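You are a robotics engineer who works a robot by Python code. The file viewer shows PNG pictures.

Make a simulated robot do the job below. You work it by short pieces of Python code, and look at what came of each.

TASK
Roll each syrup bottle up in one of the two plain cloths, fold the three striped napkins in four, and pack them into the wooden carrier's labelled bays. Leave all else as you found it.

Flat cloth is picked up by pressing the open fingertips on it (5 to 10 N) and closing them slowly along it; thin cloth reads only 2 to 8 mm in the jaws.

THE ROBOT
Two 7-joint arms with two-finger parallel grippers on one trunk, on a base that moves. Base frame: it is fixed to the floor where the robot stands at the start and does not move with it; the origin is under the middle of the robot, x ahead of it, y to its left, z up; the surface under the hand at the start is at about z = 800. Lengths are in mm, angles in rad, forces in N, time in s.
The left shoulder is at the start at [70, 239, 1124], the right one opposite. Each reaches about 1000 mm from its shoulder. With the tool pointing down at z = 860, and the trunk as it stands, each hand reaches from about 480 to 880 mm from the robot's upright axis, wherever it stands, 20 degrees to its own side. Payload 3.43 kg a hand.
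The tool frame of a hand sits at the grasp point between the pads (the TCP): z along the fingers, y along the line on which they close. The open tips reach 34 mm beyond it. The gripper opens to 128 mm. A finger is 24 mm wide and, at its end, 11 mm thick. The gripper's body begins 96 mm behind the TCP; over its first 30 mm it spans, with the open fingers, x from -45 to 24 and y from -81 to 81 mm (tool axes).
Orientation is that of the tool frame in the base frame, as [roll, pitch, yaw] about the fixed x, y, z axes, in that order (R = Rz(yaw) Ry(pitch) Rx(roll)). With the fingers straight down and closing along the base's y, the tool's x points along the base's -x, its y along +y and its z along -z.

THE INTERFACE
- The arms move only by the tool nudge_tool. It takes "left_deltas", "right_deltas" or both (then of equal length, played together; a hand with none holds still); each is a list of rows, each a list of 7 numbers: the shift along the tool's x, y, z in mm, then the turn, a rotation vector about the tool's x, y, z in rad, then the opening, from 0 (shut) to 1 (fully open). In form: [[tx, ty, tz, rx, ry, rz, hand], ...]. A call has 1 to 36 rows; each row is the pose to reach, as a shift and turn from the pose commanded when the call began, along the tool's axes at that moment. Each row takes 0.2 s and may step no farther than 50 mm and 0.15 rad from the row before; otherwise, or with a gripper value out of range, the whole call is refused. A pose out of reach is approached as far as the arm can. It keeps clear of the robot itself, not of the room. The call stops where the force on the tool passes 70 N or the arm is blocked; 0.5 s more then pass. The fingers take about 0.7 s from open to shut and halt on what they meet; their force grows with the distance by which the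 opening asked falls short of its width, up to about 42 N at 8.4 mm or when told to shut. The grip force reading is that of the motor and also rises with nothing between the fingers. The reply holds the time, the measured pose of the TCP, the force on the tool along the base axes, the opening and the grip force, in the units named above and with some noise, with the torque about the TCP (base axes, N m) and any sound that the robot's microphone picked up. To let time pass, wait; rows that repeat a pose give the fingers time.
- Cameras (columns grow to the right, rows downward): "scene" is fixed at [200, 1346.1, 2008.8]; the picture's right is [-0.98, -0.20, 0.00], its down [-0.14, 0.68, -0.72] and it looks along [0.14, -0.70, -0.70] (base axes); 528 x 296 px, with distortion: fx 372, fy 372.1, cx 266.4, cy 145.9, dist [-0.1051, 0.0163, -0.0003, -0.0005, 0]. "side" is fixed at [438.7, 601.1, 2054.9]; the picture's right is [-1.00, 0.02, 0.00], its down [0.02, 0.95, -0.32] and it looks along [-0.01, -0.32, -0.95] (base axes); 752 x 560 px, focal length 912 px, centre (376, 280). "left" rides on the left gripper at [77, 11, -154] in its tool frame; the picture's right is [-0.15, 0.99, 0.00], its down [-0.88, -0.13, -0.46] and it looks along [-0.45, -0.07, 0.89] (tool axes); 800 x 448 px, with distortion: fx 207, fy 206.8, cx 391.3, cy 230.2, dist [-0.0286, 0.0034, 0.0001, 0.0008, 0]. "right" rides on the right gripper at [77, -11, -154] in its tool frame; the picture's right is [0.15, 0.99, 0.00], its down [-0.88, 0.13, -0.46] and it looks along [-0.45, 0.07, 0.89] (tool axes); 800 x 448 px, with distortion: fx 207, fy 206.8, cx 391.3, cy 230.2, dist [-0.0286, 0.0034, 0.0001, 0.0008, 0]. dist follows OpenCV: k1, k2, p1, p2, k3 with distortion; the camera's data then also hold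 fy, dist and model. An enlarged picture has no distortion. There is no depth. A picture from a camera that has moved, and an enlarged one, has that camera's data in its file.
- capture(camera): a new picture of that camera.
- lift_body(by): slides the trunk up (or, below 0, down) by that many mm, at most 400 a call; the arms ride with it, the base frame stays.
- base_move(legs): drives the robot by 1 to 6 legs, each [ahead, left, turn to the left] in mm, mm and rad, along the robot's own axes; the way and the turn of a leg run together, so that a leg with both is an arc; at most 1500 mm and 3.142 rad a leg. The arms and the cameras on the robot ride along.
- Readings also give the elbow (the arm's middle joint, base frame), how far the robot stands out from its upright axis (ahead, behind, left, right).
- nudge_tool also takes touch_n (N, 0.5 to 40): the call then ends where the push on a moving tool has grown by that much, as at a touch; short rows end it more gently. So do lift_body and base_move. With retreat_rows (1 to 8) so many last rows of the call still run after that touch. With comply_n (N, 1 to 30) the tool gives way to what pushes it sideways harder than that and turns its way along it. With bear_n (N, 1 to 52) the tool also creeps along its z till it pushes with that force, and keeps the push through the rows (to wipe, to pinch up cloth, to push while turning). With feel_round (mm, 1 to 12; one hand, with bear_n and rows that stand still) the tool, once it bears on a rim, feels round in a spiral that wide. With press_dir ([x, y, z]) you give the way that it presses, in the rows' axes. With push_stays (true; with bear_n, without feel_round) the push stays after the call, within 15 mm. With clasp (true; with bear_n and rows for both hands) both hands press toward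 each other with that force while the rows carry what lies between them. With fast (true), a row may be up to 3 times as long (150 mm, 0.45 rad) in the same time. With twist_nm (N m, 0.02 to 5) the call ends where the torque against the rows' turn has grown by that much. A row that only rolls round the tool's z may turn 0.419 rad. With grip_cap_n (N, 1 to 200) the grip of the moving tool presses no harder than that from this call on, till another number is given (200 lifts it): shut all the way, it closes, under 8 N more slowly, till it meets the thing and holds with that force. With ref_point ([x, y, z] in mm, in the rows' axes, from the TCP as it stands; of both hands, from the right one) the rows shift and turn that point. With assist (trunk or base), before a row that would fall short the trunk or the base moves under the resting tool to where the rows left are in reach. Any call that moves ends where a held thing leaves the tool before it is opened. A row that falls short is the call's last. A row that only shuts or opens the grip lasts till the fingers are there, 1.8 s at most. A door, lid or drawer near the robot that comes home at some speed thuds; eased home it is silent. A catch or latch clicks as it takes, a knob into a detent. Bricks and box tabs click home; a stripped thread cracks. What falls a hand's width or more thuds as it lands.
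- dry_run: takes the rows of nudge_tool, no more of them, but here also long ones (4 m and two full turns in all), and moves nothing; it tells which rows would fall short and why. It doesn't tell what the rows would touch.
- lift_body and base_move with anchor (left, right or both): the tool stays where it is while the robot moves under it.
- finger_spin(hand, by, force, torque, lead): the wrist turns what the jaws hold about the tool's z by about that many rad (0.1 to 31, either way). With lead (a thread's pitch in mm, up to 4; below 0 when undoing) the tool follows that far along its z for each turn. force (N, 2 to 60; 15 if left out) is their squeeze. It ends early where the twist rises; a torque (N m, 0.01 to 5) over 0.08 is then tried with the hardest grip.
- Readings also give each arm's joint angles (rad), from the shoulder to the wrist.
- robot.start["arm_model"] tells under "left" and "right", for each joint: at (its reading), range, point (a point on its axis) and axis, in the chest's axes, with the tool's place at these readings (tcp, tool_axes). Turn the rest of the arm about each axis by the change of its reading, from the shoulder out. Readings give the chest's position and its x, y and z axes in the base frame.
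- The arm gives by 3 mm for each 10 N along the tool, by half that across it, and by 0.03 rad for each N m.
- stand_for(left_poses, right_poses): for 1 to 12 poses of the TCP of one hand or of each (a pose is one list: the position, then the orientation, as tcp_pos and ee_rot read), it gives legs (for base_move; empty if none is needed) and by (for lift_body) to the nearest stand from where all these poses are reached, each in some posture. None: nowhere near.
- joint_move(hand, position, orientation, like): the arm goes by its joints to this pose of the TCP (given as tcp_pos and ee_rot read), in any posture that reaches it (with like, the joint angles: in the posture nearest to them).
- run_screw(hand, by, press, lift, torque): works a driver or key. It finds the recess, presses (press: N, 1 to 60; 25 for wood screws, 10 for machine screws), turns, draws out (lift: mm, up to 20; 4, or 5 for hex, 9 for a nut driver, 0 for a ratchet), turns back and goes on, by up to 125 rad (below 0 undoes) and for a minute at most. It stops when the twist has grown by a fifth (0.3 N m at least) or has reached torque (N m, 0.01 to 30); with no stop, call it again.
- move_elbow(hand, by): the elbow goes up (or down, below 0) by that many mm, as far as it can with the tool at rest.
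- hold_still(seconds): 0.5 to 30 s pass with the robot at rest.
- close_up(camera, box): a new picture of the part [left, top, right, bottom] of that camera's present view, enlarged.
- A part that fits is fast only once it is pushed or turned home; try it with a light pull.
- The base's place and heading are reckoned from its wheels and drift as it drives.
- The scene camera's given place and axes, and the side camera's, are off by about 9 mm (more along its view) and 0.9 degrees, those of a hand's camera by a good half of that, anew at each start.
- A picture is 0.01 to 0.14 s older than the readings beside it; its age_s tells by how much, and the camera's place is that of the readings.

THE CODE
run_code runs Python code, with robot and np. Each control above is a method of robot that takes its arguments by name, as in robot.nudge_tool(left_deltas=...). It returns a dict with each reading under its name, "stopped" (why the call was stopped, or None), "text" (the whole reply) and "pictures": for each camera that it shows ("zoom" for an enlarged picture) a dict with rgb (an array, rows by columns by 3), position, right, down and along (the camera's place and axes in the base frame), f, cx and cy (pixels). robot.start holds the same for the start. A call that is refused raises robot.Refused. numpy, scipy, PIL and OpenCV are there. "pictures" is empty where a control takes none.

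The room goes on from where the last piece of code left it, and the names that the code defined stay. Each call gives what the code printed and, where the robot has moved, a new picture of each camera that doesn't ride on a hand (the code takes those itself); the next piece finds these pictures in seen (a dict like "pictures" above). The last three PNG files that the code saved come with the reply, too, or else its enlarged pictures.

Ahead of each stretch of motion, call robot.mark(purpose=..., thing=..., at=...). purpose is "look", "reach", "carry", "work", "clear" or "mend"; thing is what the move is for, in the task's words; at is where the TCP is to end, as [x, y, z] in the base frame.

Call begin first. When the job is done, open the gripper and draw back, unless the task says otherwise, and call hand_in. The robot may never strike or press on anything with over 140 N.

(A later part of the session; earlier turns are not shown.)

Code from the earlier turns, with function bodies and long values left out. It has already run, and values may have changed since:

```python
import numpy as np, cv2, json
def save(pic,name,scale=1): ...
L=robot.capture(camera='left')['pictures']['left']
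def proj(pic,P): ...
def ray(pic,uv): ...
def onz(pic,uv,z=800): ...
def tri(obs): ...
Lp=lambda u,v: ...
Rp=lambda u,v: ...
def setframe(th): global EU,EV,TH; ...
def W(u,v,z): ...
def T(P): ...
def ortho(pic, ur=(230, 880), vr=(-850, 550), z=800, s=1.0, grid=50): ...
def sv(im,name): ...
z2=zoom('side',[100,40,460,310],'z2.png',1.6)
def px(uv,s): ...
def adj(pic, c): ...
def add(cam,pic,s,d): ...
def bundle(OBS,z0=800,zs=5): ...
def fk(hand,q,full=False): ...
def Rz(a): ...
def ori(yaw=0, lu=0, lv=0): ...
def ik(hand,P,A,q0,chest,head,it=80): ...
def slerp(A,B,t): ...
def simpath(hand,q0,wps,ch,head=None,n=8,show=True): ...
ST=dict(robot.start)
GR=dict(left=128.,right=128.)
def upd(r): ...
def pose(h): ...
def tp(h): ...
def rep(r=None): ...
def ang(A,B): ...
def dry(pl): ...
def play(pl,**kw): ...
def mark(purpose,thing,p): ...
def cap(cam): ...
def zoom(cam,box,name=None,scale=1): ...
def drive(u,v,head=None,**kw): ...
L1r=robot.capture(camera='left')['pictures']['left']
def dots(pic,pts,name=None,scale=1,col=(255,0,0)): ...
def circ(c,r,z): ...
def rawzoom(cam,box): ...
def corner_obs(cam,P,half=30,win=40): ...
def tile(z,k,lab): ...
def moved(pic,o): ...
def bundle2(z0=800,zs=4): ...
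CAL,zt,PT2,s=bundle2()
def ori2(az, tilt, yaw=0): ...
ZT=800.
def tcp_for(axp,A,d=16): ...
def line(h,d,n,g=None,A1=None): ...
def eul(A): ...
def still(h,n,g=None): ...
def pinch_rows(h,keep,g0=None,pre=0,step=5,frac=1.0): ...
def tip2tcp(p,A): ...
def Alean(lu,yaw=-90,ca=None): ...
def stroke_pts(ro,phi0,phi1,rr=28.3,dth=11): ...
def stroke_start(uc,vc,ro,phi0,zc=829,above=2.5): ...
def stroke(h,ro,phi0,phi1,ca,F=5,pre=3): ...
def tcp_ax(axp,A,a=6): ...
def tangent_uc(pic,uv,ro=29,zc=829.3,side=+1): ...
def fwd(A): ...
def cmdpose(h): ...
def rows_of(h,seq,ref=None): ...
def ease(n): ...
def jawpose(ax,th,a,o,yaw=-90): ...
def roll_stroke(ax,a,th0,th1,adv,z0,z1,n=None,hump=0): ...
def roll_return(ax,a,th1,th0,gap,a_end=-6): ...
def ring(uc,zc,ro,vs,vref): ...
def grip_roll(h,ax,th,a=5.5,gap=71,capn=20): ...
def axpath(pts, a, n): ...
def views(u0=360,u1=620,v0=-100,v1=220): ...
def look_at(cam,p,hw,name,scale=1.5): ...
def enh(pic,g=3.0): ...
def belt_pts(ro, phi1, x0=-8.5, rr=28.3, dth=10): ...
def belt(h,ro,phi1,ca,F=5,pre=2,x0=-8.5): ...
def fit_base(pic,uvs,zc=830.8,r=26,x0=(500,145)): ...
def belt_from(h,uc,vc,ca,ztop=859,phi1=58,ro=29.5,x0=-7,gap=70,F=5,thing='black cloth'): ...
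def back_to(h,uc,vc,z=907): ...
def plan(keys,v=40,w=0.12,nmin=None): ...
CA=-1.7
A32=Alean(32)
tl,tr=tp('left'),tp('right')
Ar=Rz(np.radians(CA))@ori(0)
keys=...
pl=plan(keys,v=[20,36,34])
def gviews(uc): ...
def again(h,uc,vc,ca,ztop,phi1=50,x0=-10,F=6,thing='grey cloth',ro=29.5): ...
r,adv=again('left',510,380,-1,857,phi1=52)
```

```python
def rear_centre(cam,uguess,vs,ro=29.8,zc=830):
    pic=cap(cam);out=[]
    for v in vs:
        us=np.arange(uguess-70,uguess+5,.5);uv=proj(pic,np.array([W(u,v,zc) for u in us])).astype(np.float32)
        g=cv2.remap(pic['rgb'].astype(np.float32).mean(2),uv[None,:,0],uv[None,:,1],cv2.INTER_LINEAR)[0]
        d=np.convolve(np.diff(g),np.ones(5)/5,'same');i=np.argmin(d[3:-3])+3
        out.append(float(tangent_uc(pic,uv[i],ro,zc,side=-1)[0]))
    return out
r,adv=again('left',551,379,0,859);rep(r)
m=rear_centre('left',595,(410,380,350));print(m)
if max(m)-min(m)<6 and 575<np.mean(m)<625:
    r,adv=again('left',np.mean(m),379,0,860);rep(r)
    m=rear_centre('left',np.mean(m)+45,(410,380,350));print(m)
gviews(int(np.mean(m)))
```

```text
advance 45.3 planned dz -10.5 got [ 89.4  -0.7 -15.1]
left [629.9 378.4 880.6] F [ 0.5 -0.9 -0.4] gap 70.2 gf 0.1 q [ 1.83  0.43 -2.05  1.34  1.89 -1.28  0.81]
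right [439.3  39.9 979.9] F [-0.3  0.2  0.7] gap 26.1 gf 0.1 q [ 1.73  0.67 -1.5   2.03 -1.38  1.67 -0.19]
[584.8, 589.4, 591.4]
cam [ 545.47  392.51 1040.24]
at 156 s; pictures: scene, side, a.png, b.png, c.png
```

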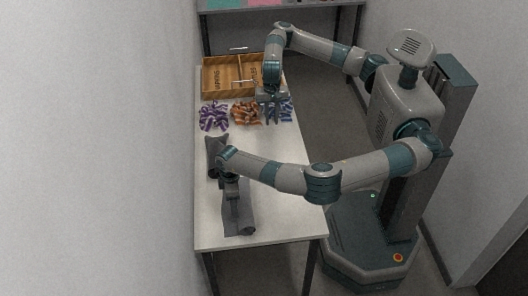

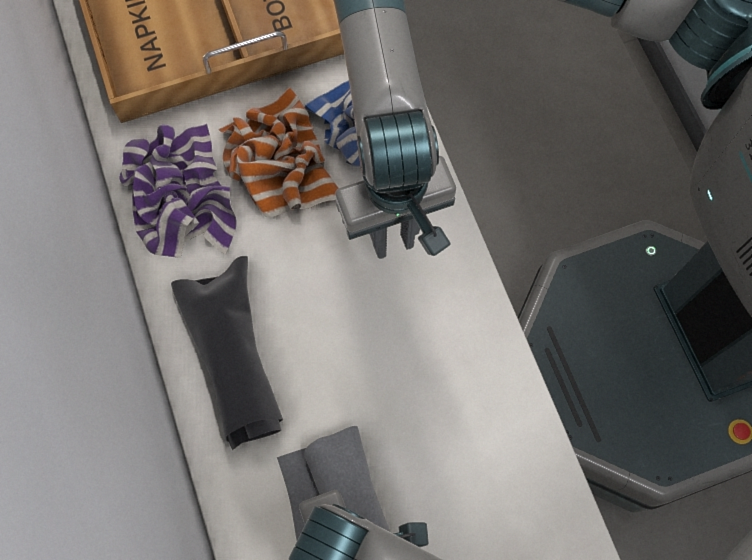

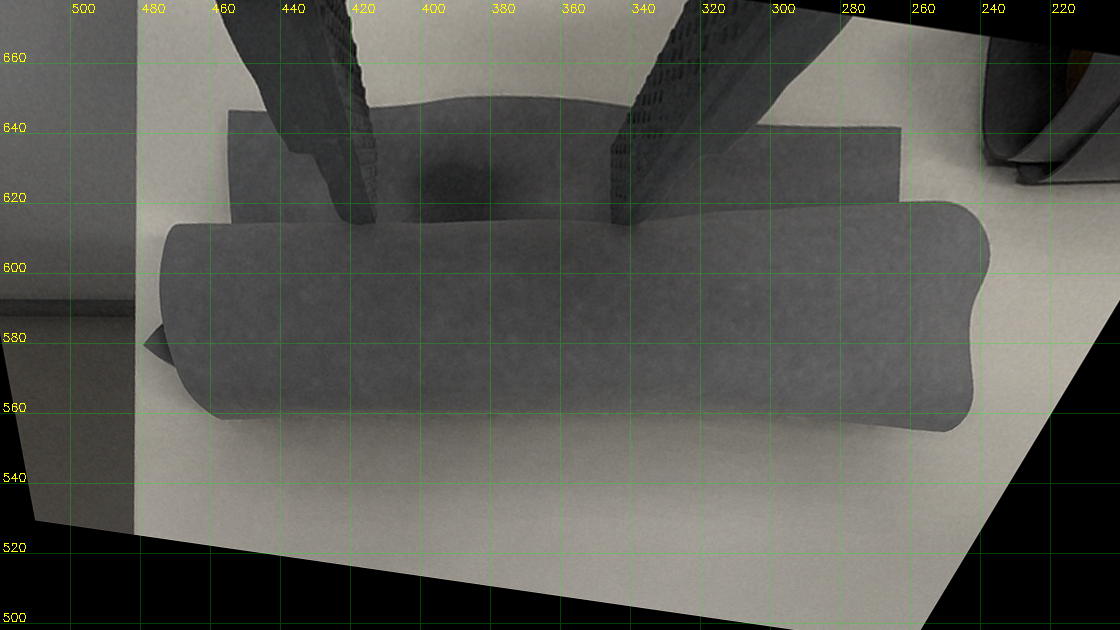

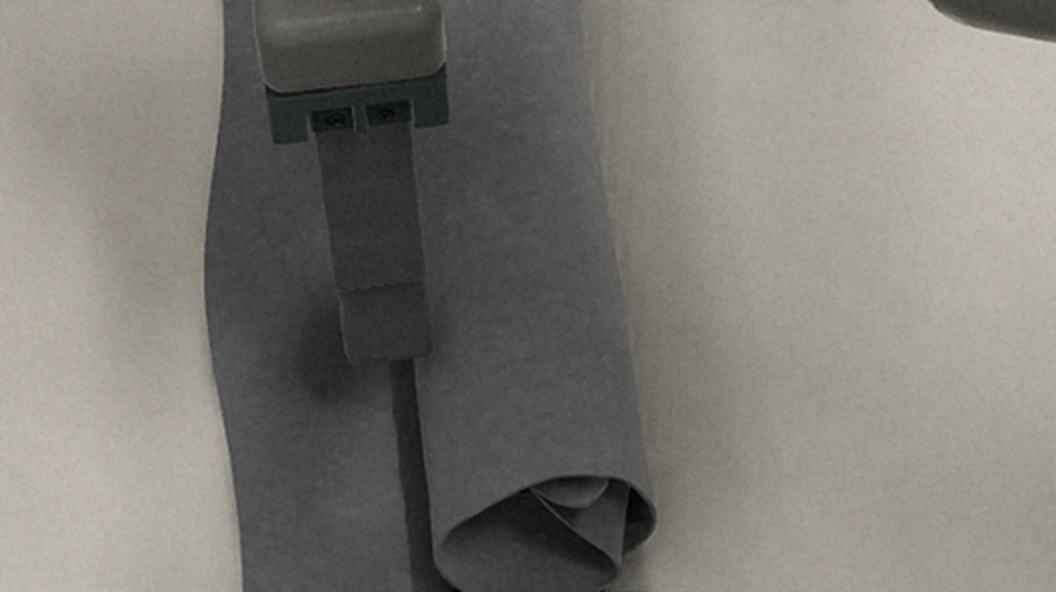

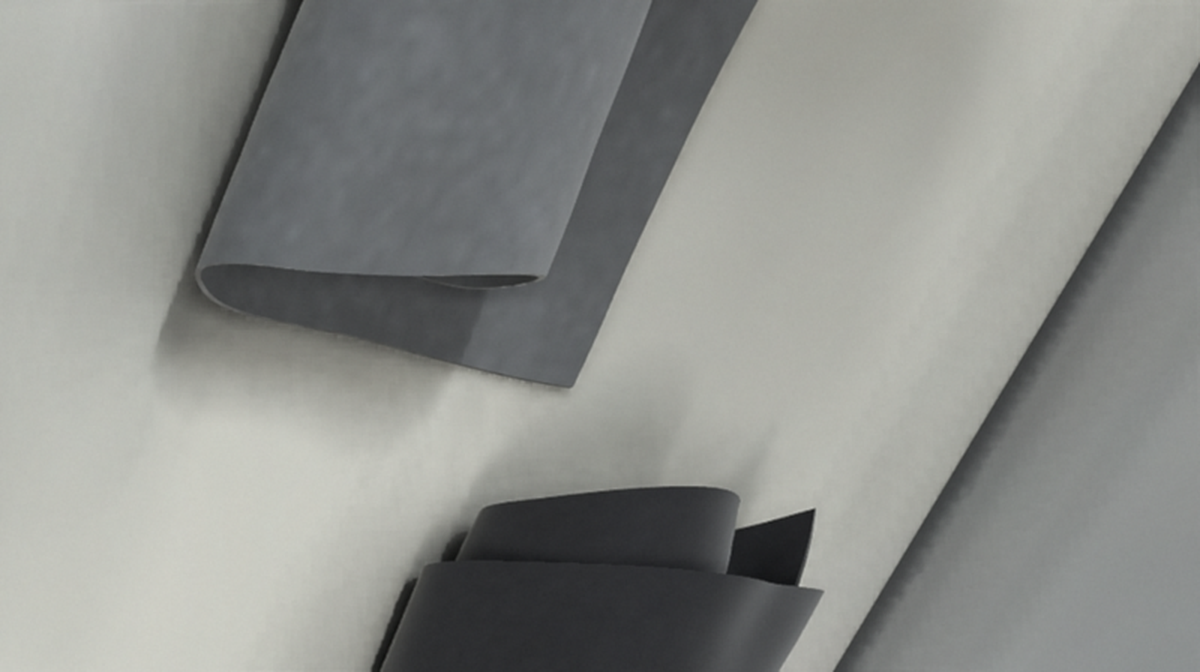

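```python
r,adv=again('left',593,378,-1,860);rep(r)
m=rear_centre('left',637,(380,360,340));print(m)
uc=np.median(m)+2
if 620<uc<660:
    r,adv=again('left',uc,377,-1,860.5);rep(r)
    m=rear_centre('left',uc+45,(380,360,340));print(m)
gviews(int(np.median(m)))
```

```text
advance 45.3 planned dz -10.5 got [ 89.7  -2.7 -14.9]
left [672.8 376.3 881.6] F [0.5 0.2 0.1] gap 70.2 gf 0.2 q [ 1.77  0.36 -2.    1.13  1.9  -1.33  0.66]
right [439.2  39.8 979.9] F [-0.3  0.3  0.3] gap 26.1 gf 0.0 q [ 1.73  0.67 -1.5   2.03 -1.38  1.67 -0.19]
[639.0, 638.4, 639.0]
advance 45.3 planned dz -10.5 got [ 89.3  -2.8 -17.2]
left [720.7 374.8 880.1] F [ 0.1  0.5 -0.4] gap 70.2 gf 0.1 q [ 1.69  0.23 -1.94  0.78  1.9  -1.42  0.48]
right [439.2  39.8 979.9] F [-0.2  0.3  0. ] gap 26.1 gf 0.1 q [ 1.73  0.67 -1.5   2.03 -1.38  1.67 -0.19]
[685.4, 685.9, 684.4]
cam [ 637.2   390.46 1040.06]
at 166 s; pictures: scene, side, a.png, b.png, c.png
```

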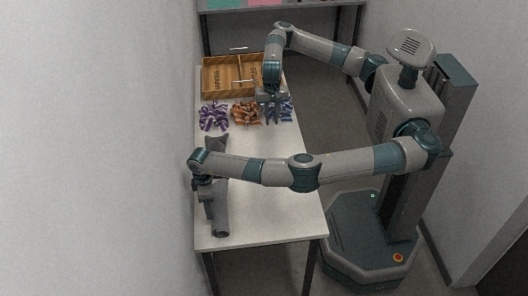

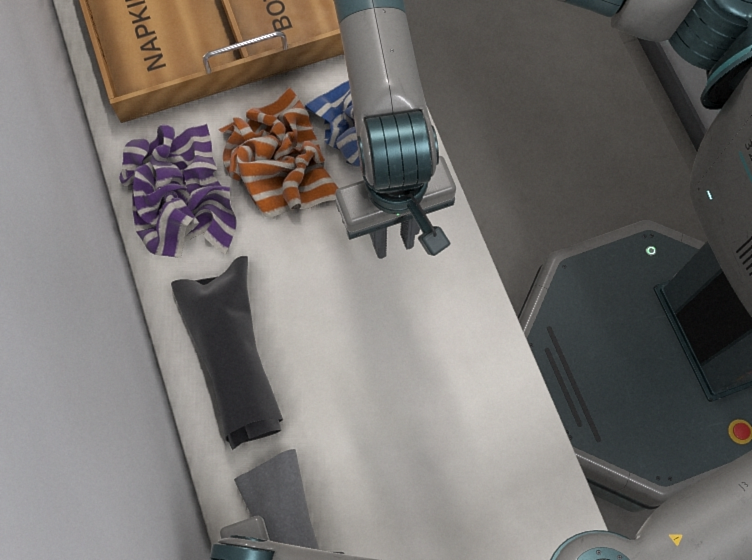

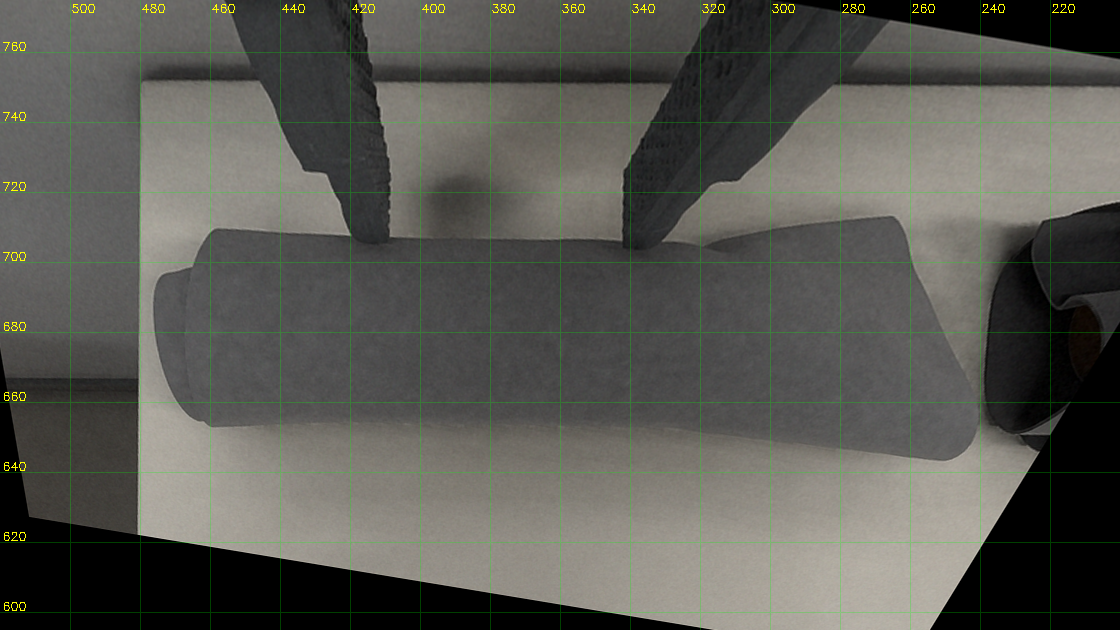

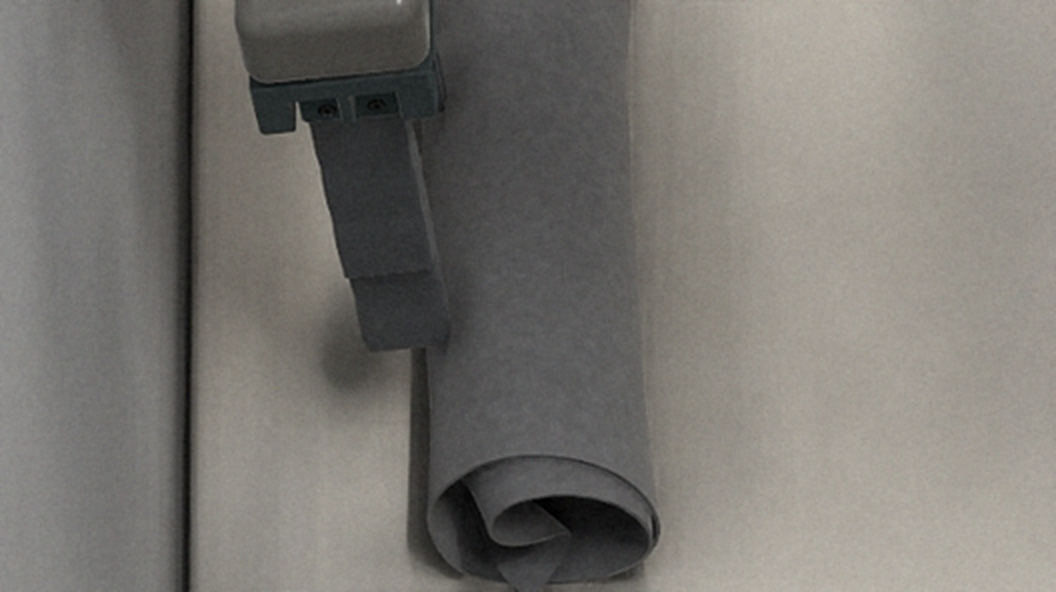

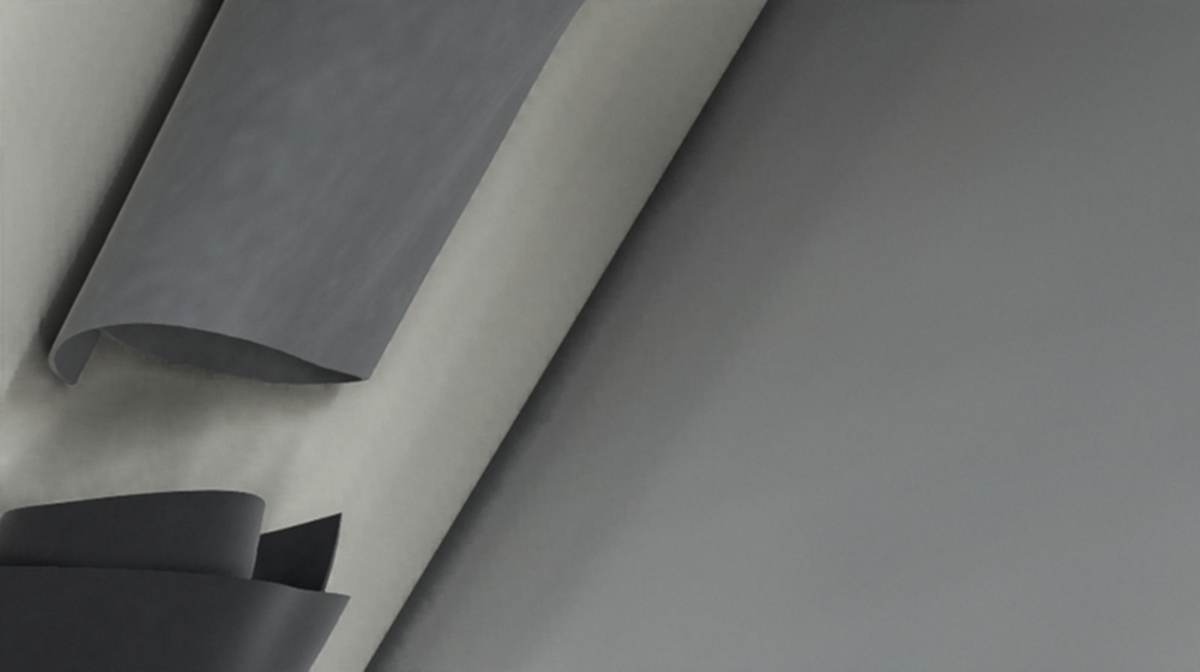

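```python
def napview(cam,u0,u1,v0,v1,name=None,z=ZT+2,s=4,grid=20):
    pic=cap(cam);c=proj(pic,np.array([W(u,v,z) for u in(u0,u1) for v in(v0,v1)]));H,Wd=pic['rgb'].shape[:2]
    x0,y0=np.maximum(c.min(0),0);x1,y1=np.minimum(c.max(0),[Wd,H])
    zz=zoom(cam,[x0,y0,x1,y1]);im=ortho(zz,(u0,u1),(v0,v1),z,s=s,grid=grid)
    if name: sv(im,name)
    return im
napview('side',440,640,-350,-80,'a.png');napview('side',600,790,-350,-60,'b.png');napview('side',270,480,-350,-80,'c.png');
```

```text
at 166 s; pictures: a.png, b.png, c.png
```

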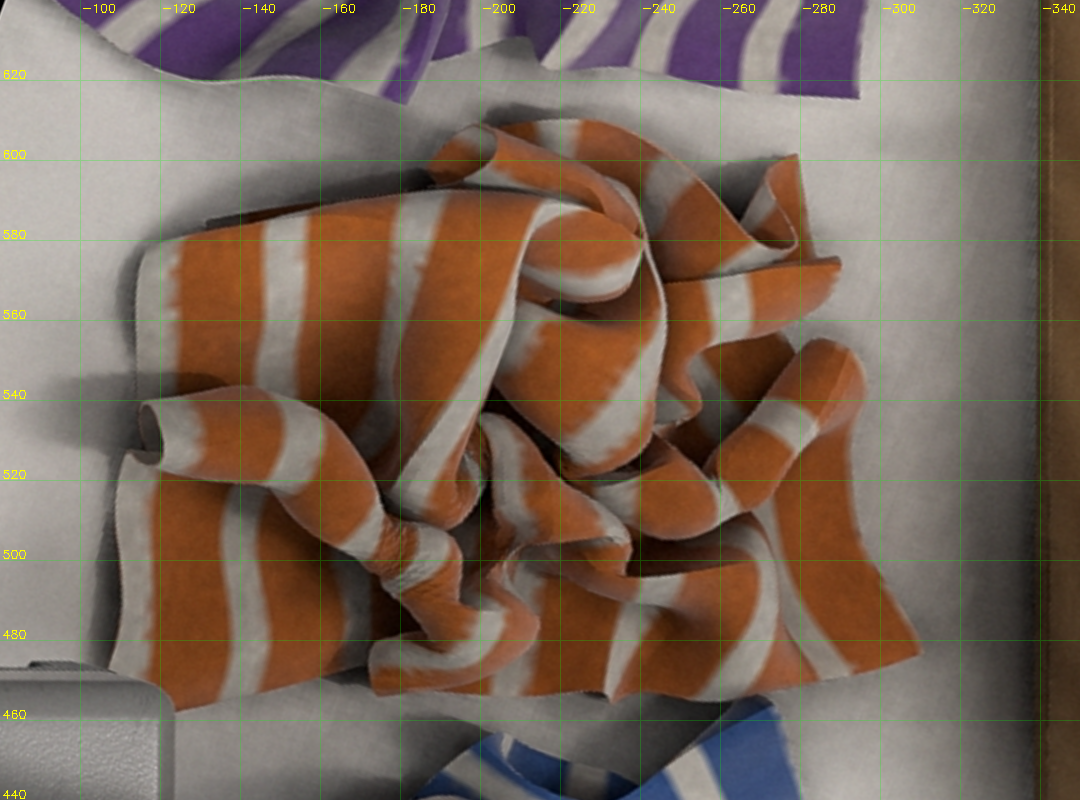

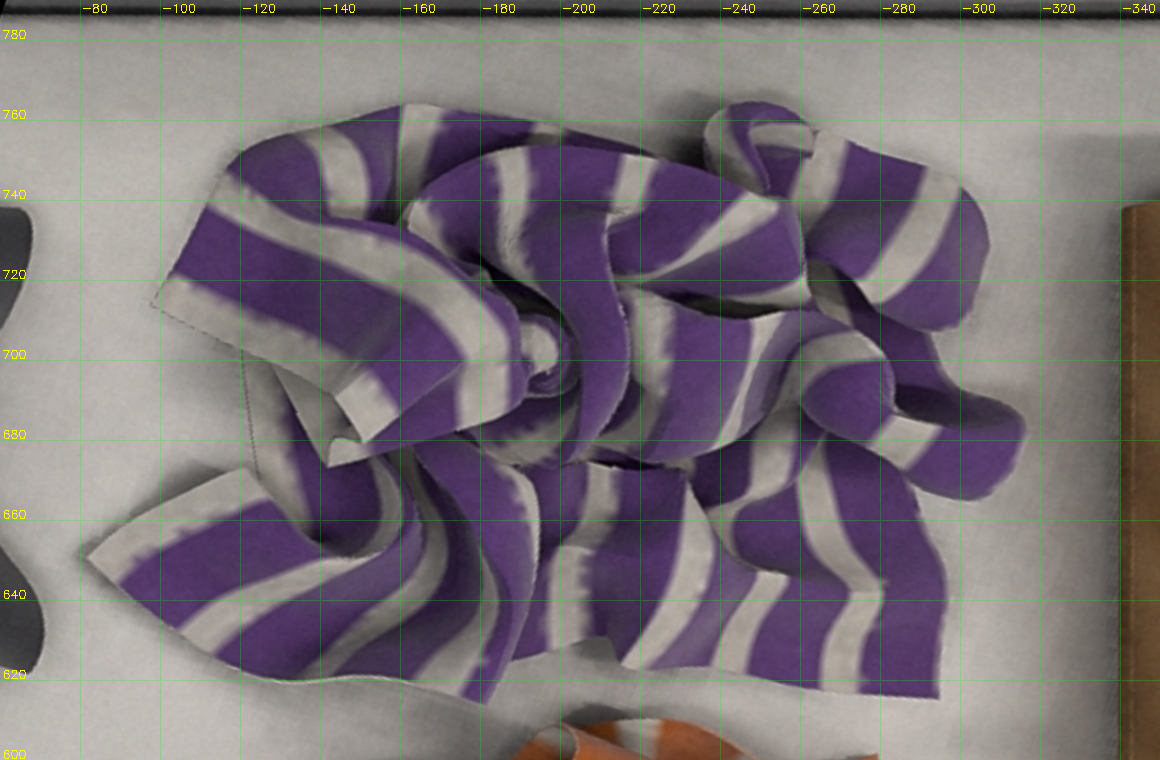

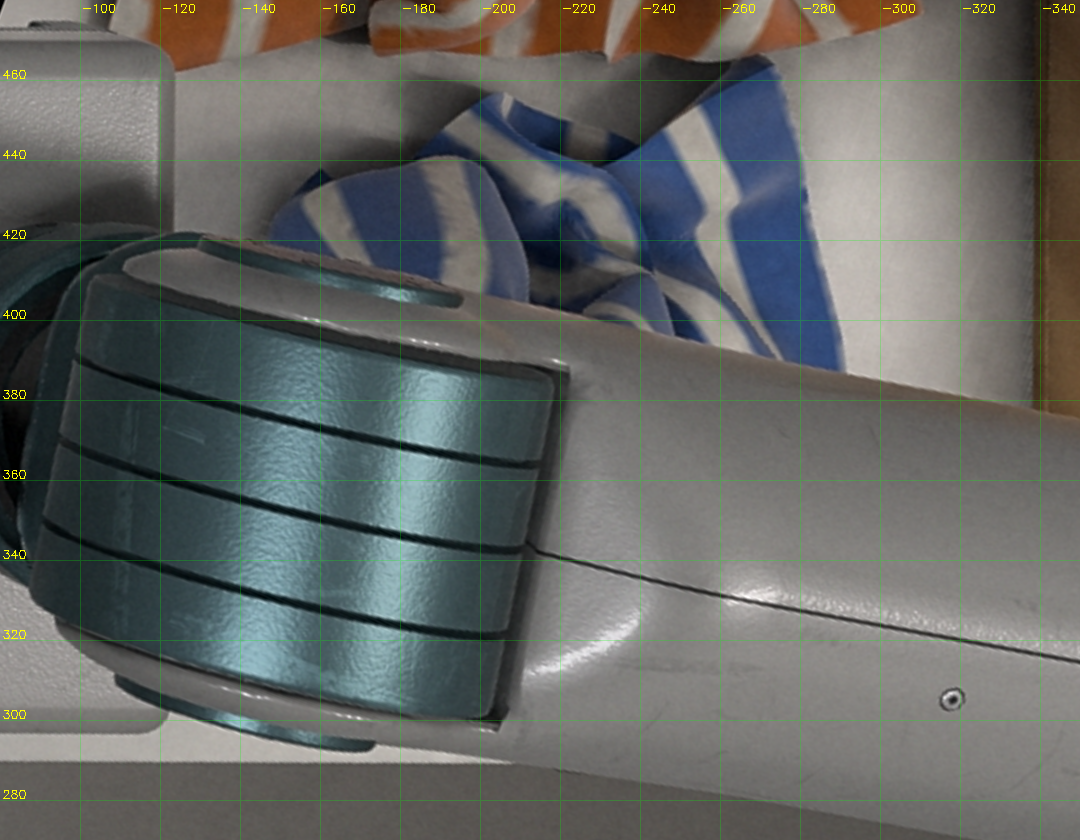

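```python
z2a=adj(robot.start['pictures']['side'],CAL['side'])
z2b=dict(z2);  # enlarged start picture, before the arm covered it
z2b=adj(z2,CAL['side'])
sv(ortho(z2b,(270,480),(-350,-80),ZT+2,s=4,grid=20),'a.png')
def test(pl_,pr_,Al_,Ar_):
    P,A=pose('left');Q,B=pose('right')
    l=[(W(560,380,960),A,28),(W(pl_[0],pl_[1]+80,950),Al_,28),(W(*pl_),Al_,28)];r_=[(Q,B,28),(W(pr_[0],pr_[1],950),Ar_,28),(W(*pr_),Ar_,28)]
    print(robot.dry_run(left_deltas=rows_of('left',l),right_deltas=rows_of('right',r_))['text'][:330])
for d in (165,150,135):
    print(d);test((353,105,836),(330,105-d,836),ori(-90),ori(-90))
```

```text
165
every row is in reach
150
every row is in reach
135
every row is in reach
at 166 s; pictures: scene, side, a.png
```

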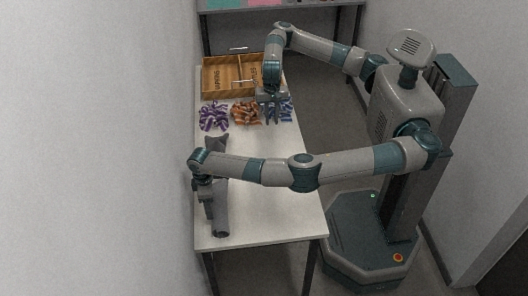

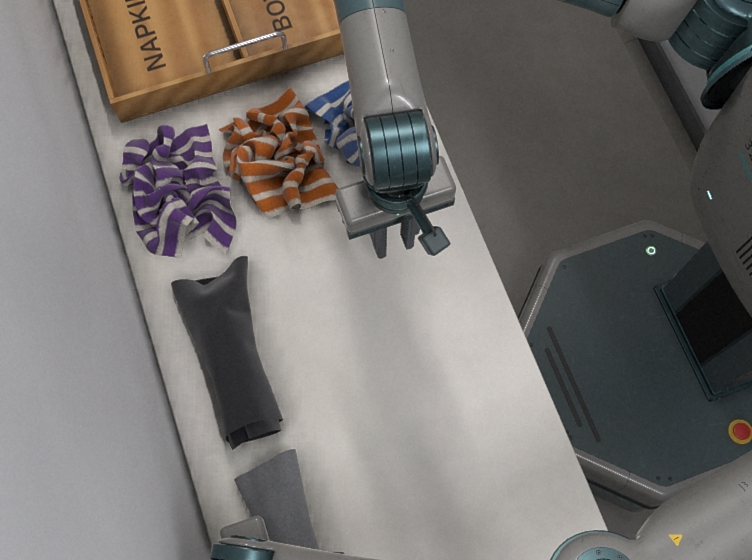

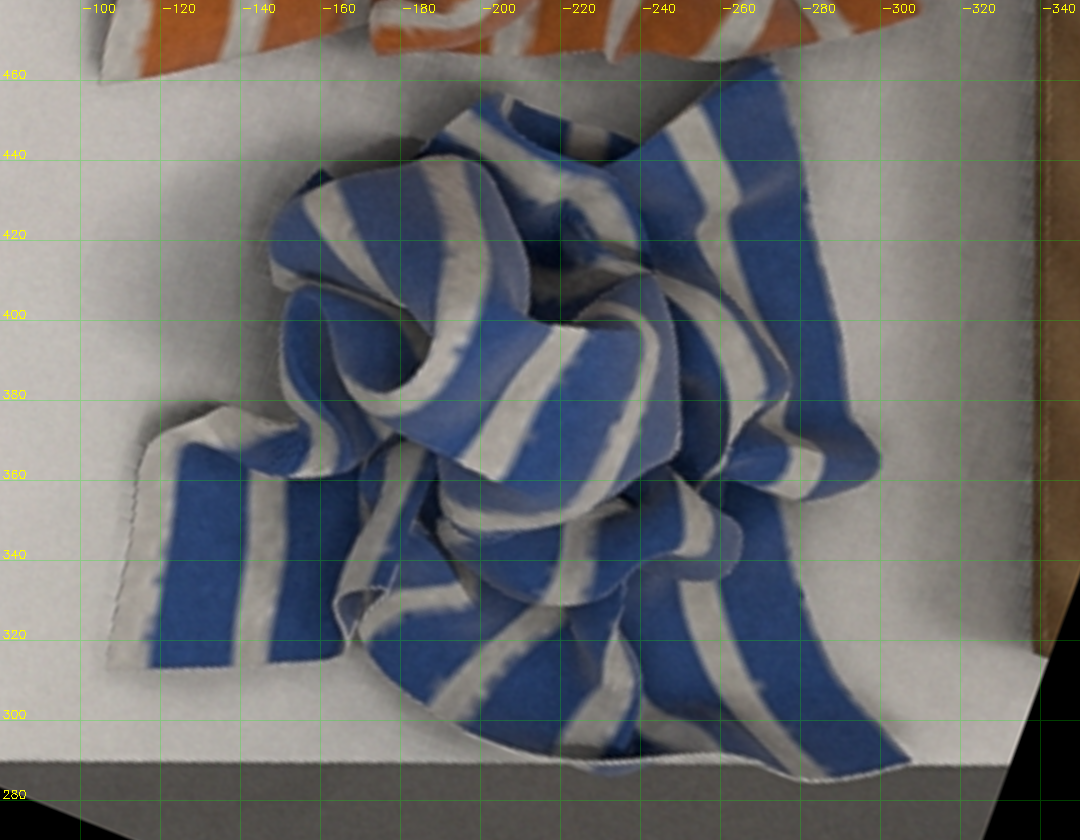

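```python
t=tp('left')
mark('clear','rolled brown bottle',(350,125,925))
pl=plan(dict(left=[((t[0]-2,t[1],915),None,60),((600,330,950),ori(-35),35),((350,125,925),ori(-90),28)],
             right=[((425,25,972),None,28),((385,-10,950),None,28),((330,-40,925),ori(-75),28)]),v=[18,42,42])
r=dry(pl)
if 'every row' in r['text']:
    r=play(pl);rep(r)
    mark('reach','near corners of the blue napkin',(335,-115,925))
    r=drive(-95,-40);rep(r);print(ST['robot x, y, heading'],T(np.r_[ST['robot x, y, heading'][:2],0]))
    a=napview('left',270,400,-200,-70,s=5);b=napview('right',270,400,-340,-210,s=5);sv(np.hstack([a,b]),'a.png')
    save(cap('right'),'b.png',1.5);save(cap('left'),'c.png',1.5)
```

```text
17 rows; every row is in reach
left [348.9 127.8 925.7] F [0.3 0.4 0.2] gap 29.4 gf 0.2 q [ 1.87  0.11 -1.76  2.    1.78 -1.31  0.26]
right [330.4 -40.8 924.5] F [-0.4  0.8  0.8] gap 26.1 gf 0.1 q [ 1.64  0.95 -1.5   2.42 -1.46  1.62 -0.35]
left [ 336.6 -102.6  925.8] F [0.7 0.1 0.2] gap 29.4 gf 0.1 q [ 1.88  0.11 -1.76  2.    1.78 -1.31  0.26]
right [ 317.8 -270.6  924.5] F [-0.3  0.8  0.6] gap 26.1 gf 0.0 q [ 1.64  0.95 -1.5   2.42 -1.46  1.62 -0.35]
[-80.9, -58.7, 0.328] [-95.35 -30.     0.  ]
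at 173 s; pictures: scene, side, a.png, b.png, c.png
```

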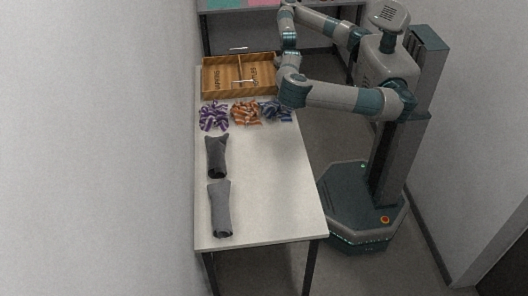

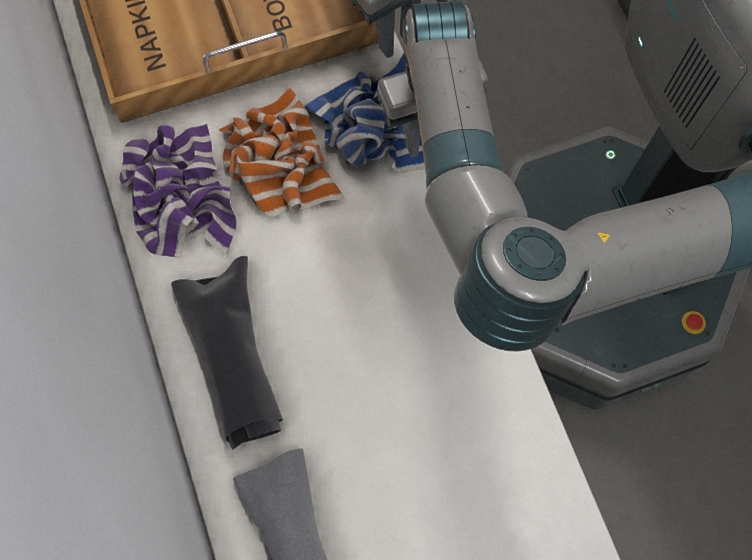

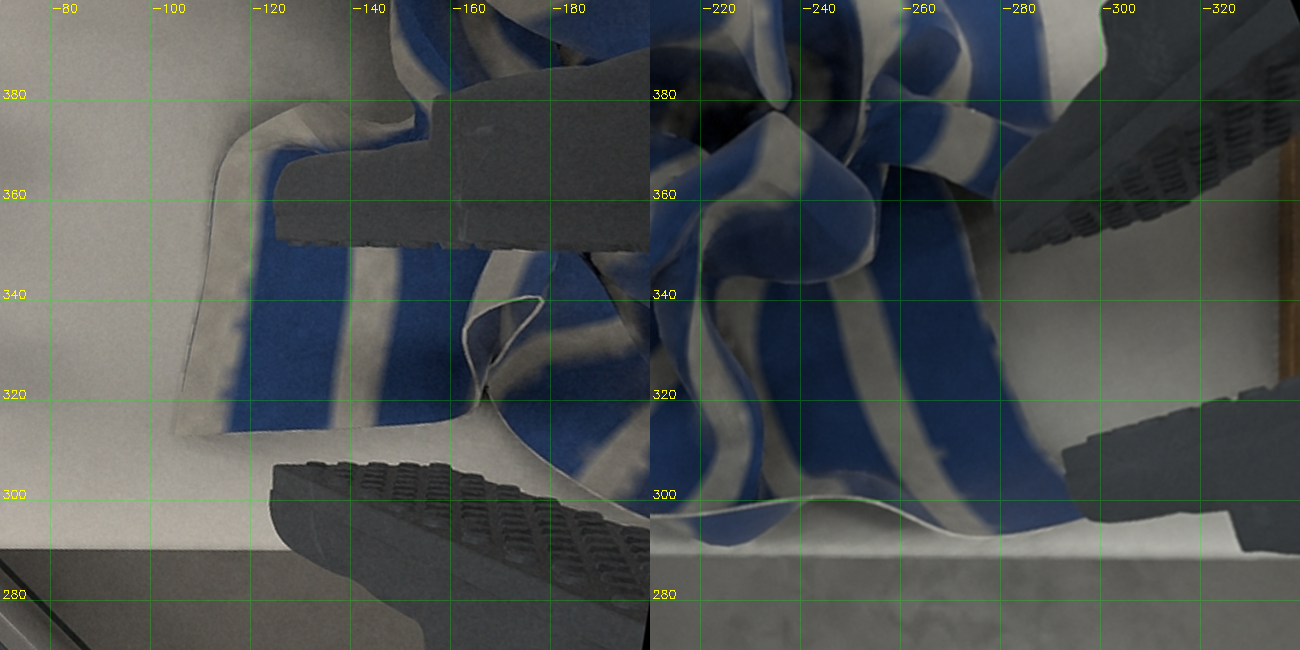

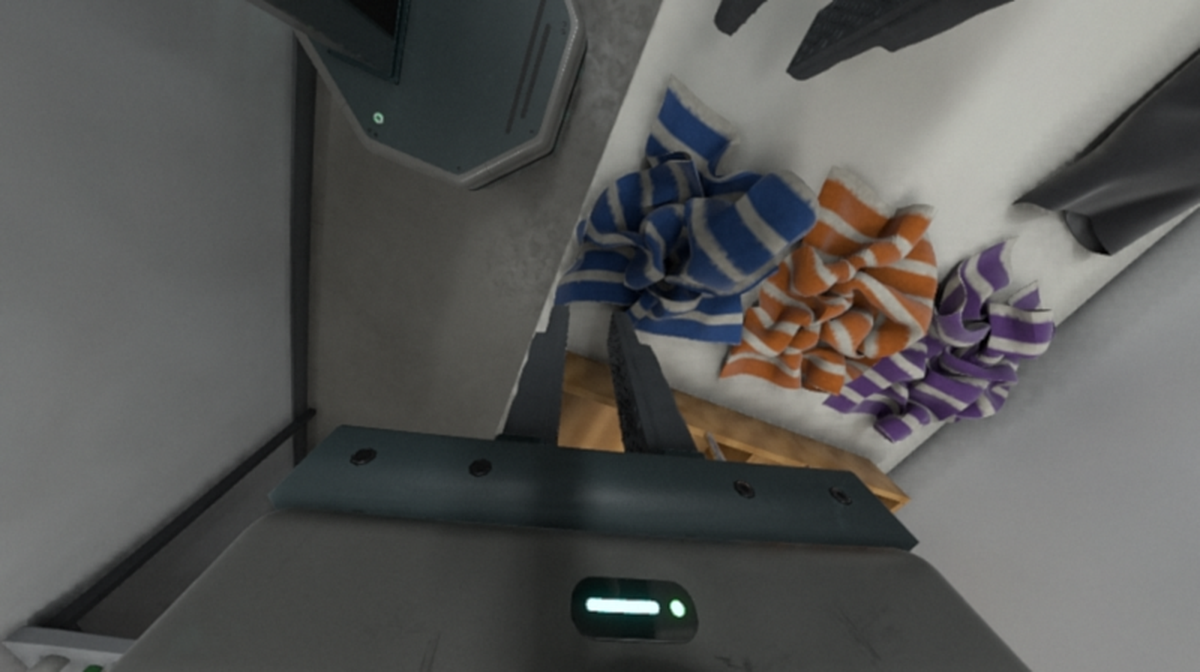

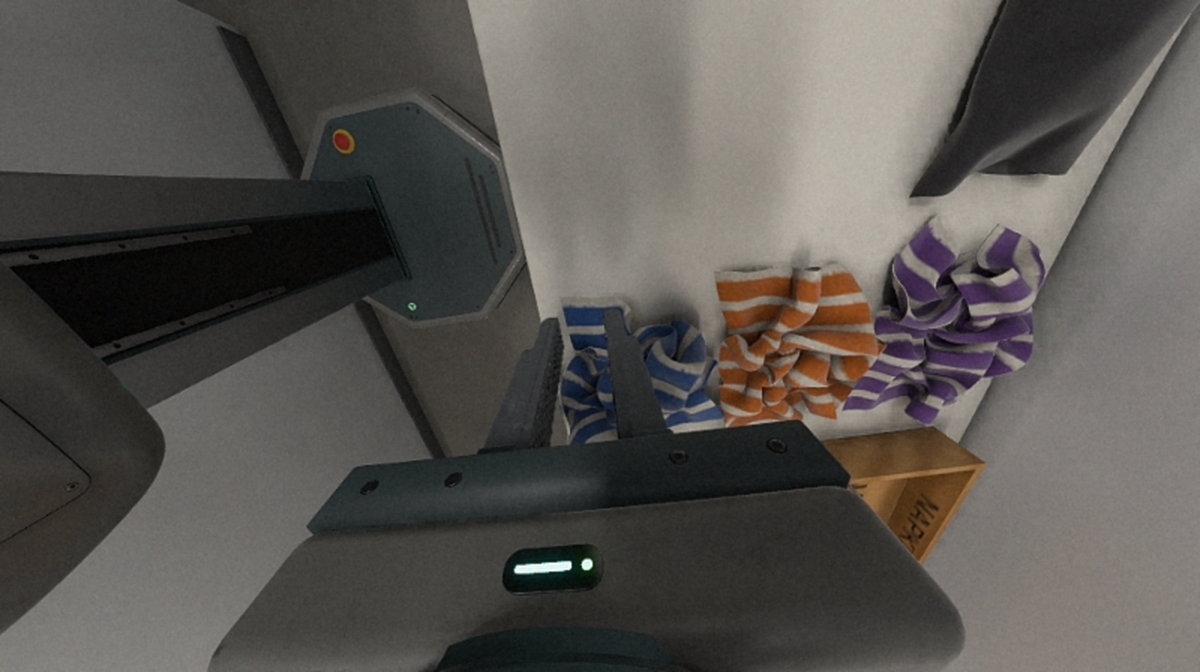

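```python
zr=zoom('right',[350,150,450,240],'a.png',1.3)
zs=look_at('scene',(300,-280,815),22,'b.png',2)
La=adj(L,CAL['left']);L1a=adj(L1r,CAL['left'])
P_,e=tri([(z2b,px((1013,44),1.6)),(La,px((182,286),1.5)),(L1a,px((28,313),1.5))]);print(T(P_),e)
print(proj(zs,P_)*2,proj(zr,P_)*1.3)
```

```text
[ 290.77 -300.63  812.83] [array([ 1.3, -0.9]), array([0. , 0.1]), array([0.7, 0.3])]
[554.33 254.3 ] [284.31 369.66]
at 173 s; pictures: a.png, b.png
```

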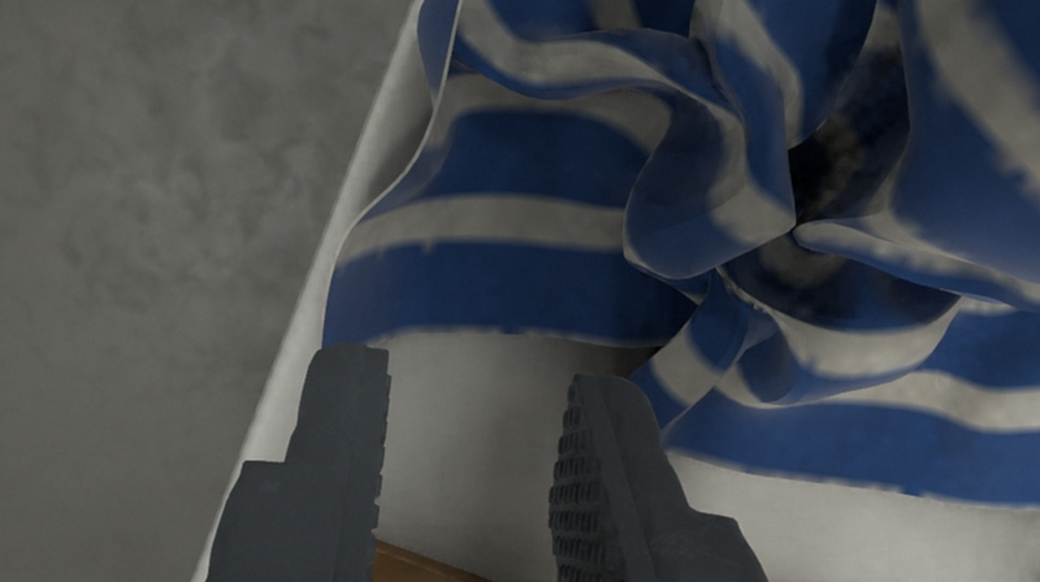

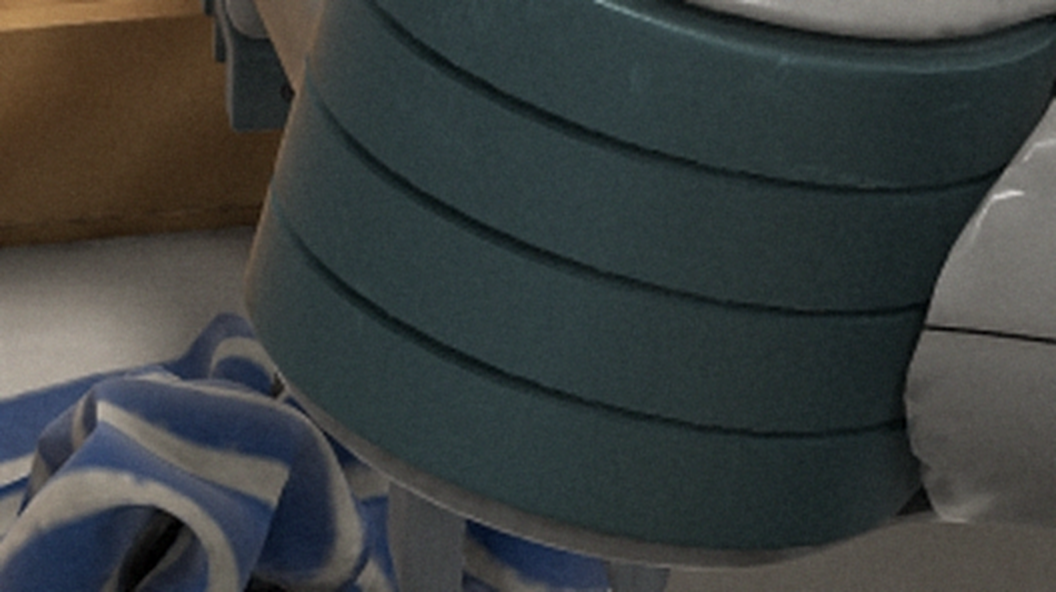

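```python
AL,AR=ori(-93),ori(-68)
pl=plan(dict(left=[((334,-122,865),AL,28),((334,-125,836),AL,28)],right=[((302.4,-275,865),AR,38),((302.4,-275,836),AR,38)]),v=[26,13])
r=dry(pl)
if 'every row' in r['text']:
    r=play(pl);rep(r)
    zl=zoom('left',[310,150,480,290]);zr=zoom('right',[310,150,480,290])
    sv(np.hstack([zl['rgb'],zr['rgb']]).astype(np.uint8),'a.png')
```

```text
6 rows; every row is in reach
left [ 333.8 -125.1  836. ] F [-0.1  0.7  0.4] gap 27.4 gf 0.2 q [ 1.75  0.03 -1.88  1.95  1.63 -1.23  0.26]
right [ 302.7 -275.   836.1] F [-0.4  0.7  0.9] gap 38.1 gf 0.1 q [ 1.46  0.97 -1.6   2.46 -1.71  1.54 -0.46]
at 175 s; pictures: scene, side, a.png
```

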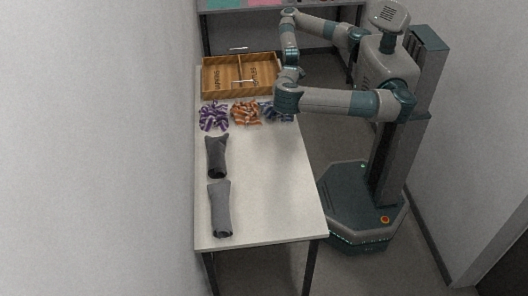

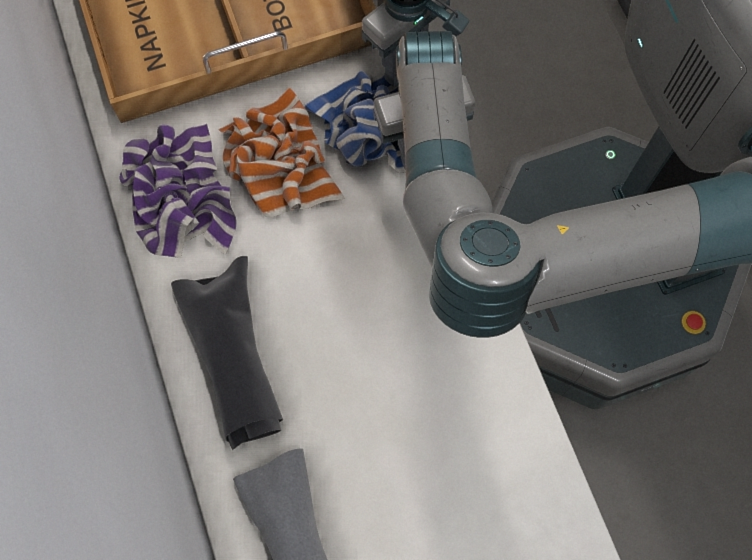

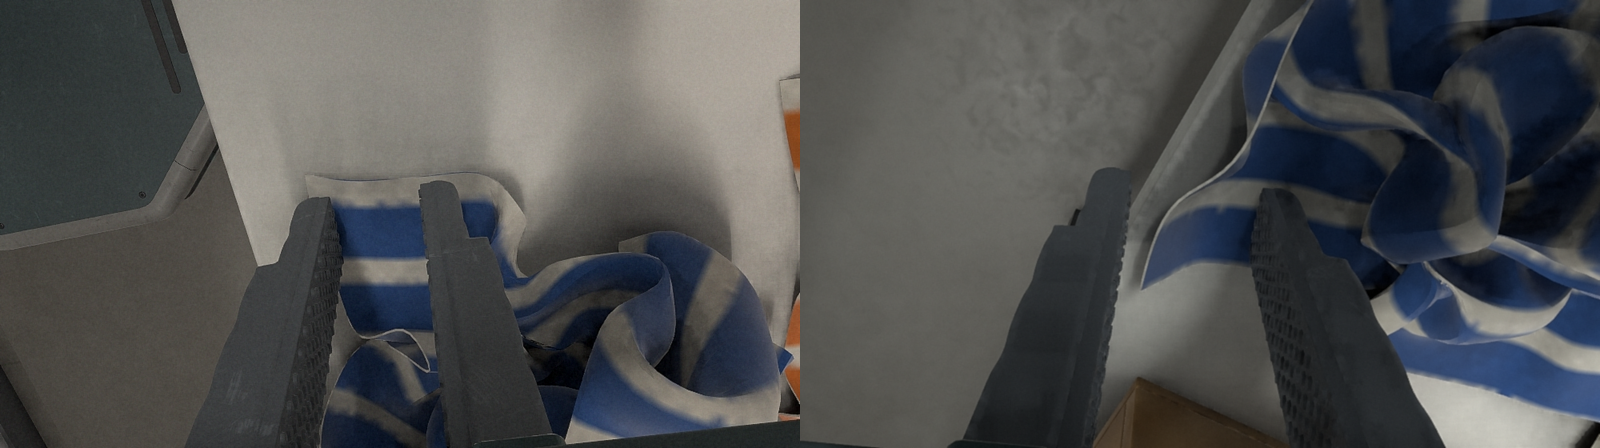

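```python
def eq(a,b):
    while len(a)<len(b): a=[a[0]]+a
    while len(b)<len(a): b=[b[0]]+b
    return a,b
def jawviews(name='a.png'):
    zl=zoom('left',[310,150,480,290]);zr=zoom('right',[310,150,480,290])
    sv(np.hstack([zl['rgb'],zr['rgb']]).astype(np.uint8),name)
a,b=eq(pinch_rows('left',(1,0,0),pre=3,frac=.5),pinch_rows('right',(1,0,0),pre=3,frac=.8))
mark('work','blue napkin: pinch the near corners',(340,-125,835))
r=upd(robot.nudge_tool(left_deltas=a,right_deltas=b,bear_n=6.5,grip_cap_n=200));GR.update(left=0,right=0);rep(r)
jawviews()
```

```text
left [ 339.3 -124.8  834.9] F [-1.3  0.4  6.8] gap 0.0 gf 32.4 q [ 1.74  0.03 -1.88  1.94  1.63 -1.23  0.24]
right [ 314.9 -269.6  835.1] F [-1.1  0.1  5.5] gap 4.3 gf 4.4 q [ 1.45  0.95 -1.6   2.43 -1.71  1.54 -0.47]
at 177 s; pictures: scene, side, a.png
```

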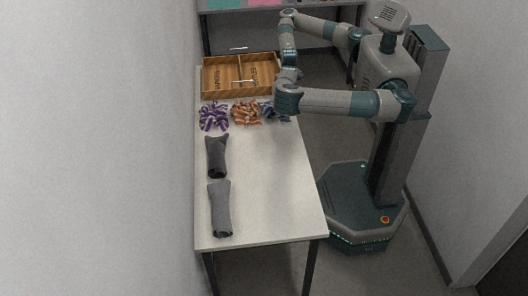

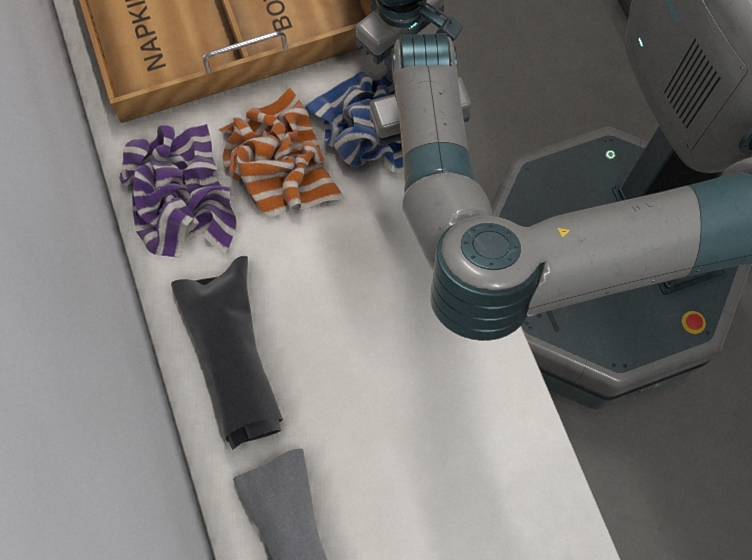

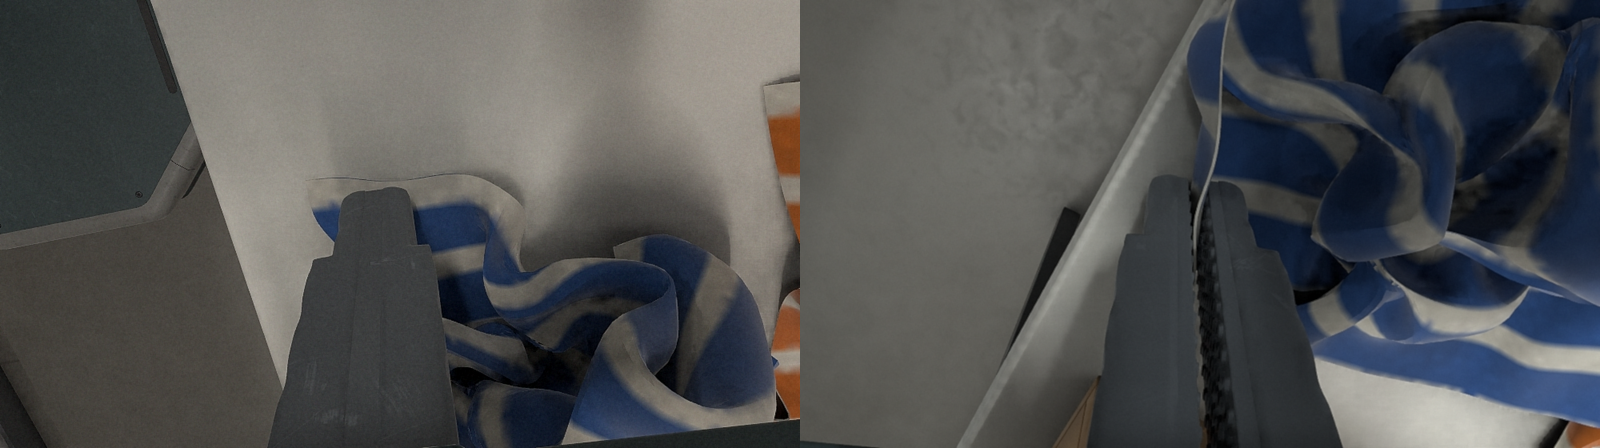

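```python
mark('mend','blue napkin: pinch the left corner again',(345,-127,835))
P,A=pose('left')
r=play(dict(left=[(P+[0,0,5],A,0.),(P+[0,0,9]+EU*2,A,20.),(P+[0,0,9]+EU*4,A,38.)]));rep(r)
a=napview('left',290,400,-190,-80,s=6,grid=10);sv(a,'b.png');jawviews()
```

```text
left [ 343.2 -125.   843.9] F [-0.4 -0.4 -0.8] gap 37.8 gf 0.1 q [ 1.76  0.04 -1.87  1.94  1.64 -1.24  0.24]
right [ 315.5 -269.5  835.1] F [-1.2  0.1  5. ] gap 4.3 gf 4.4 q [ 1.45  0.95 -1.6   2.43 -1.71  1.54 -0.47]
at 179 s; pictures: scene, side, b.png, a.png
```

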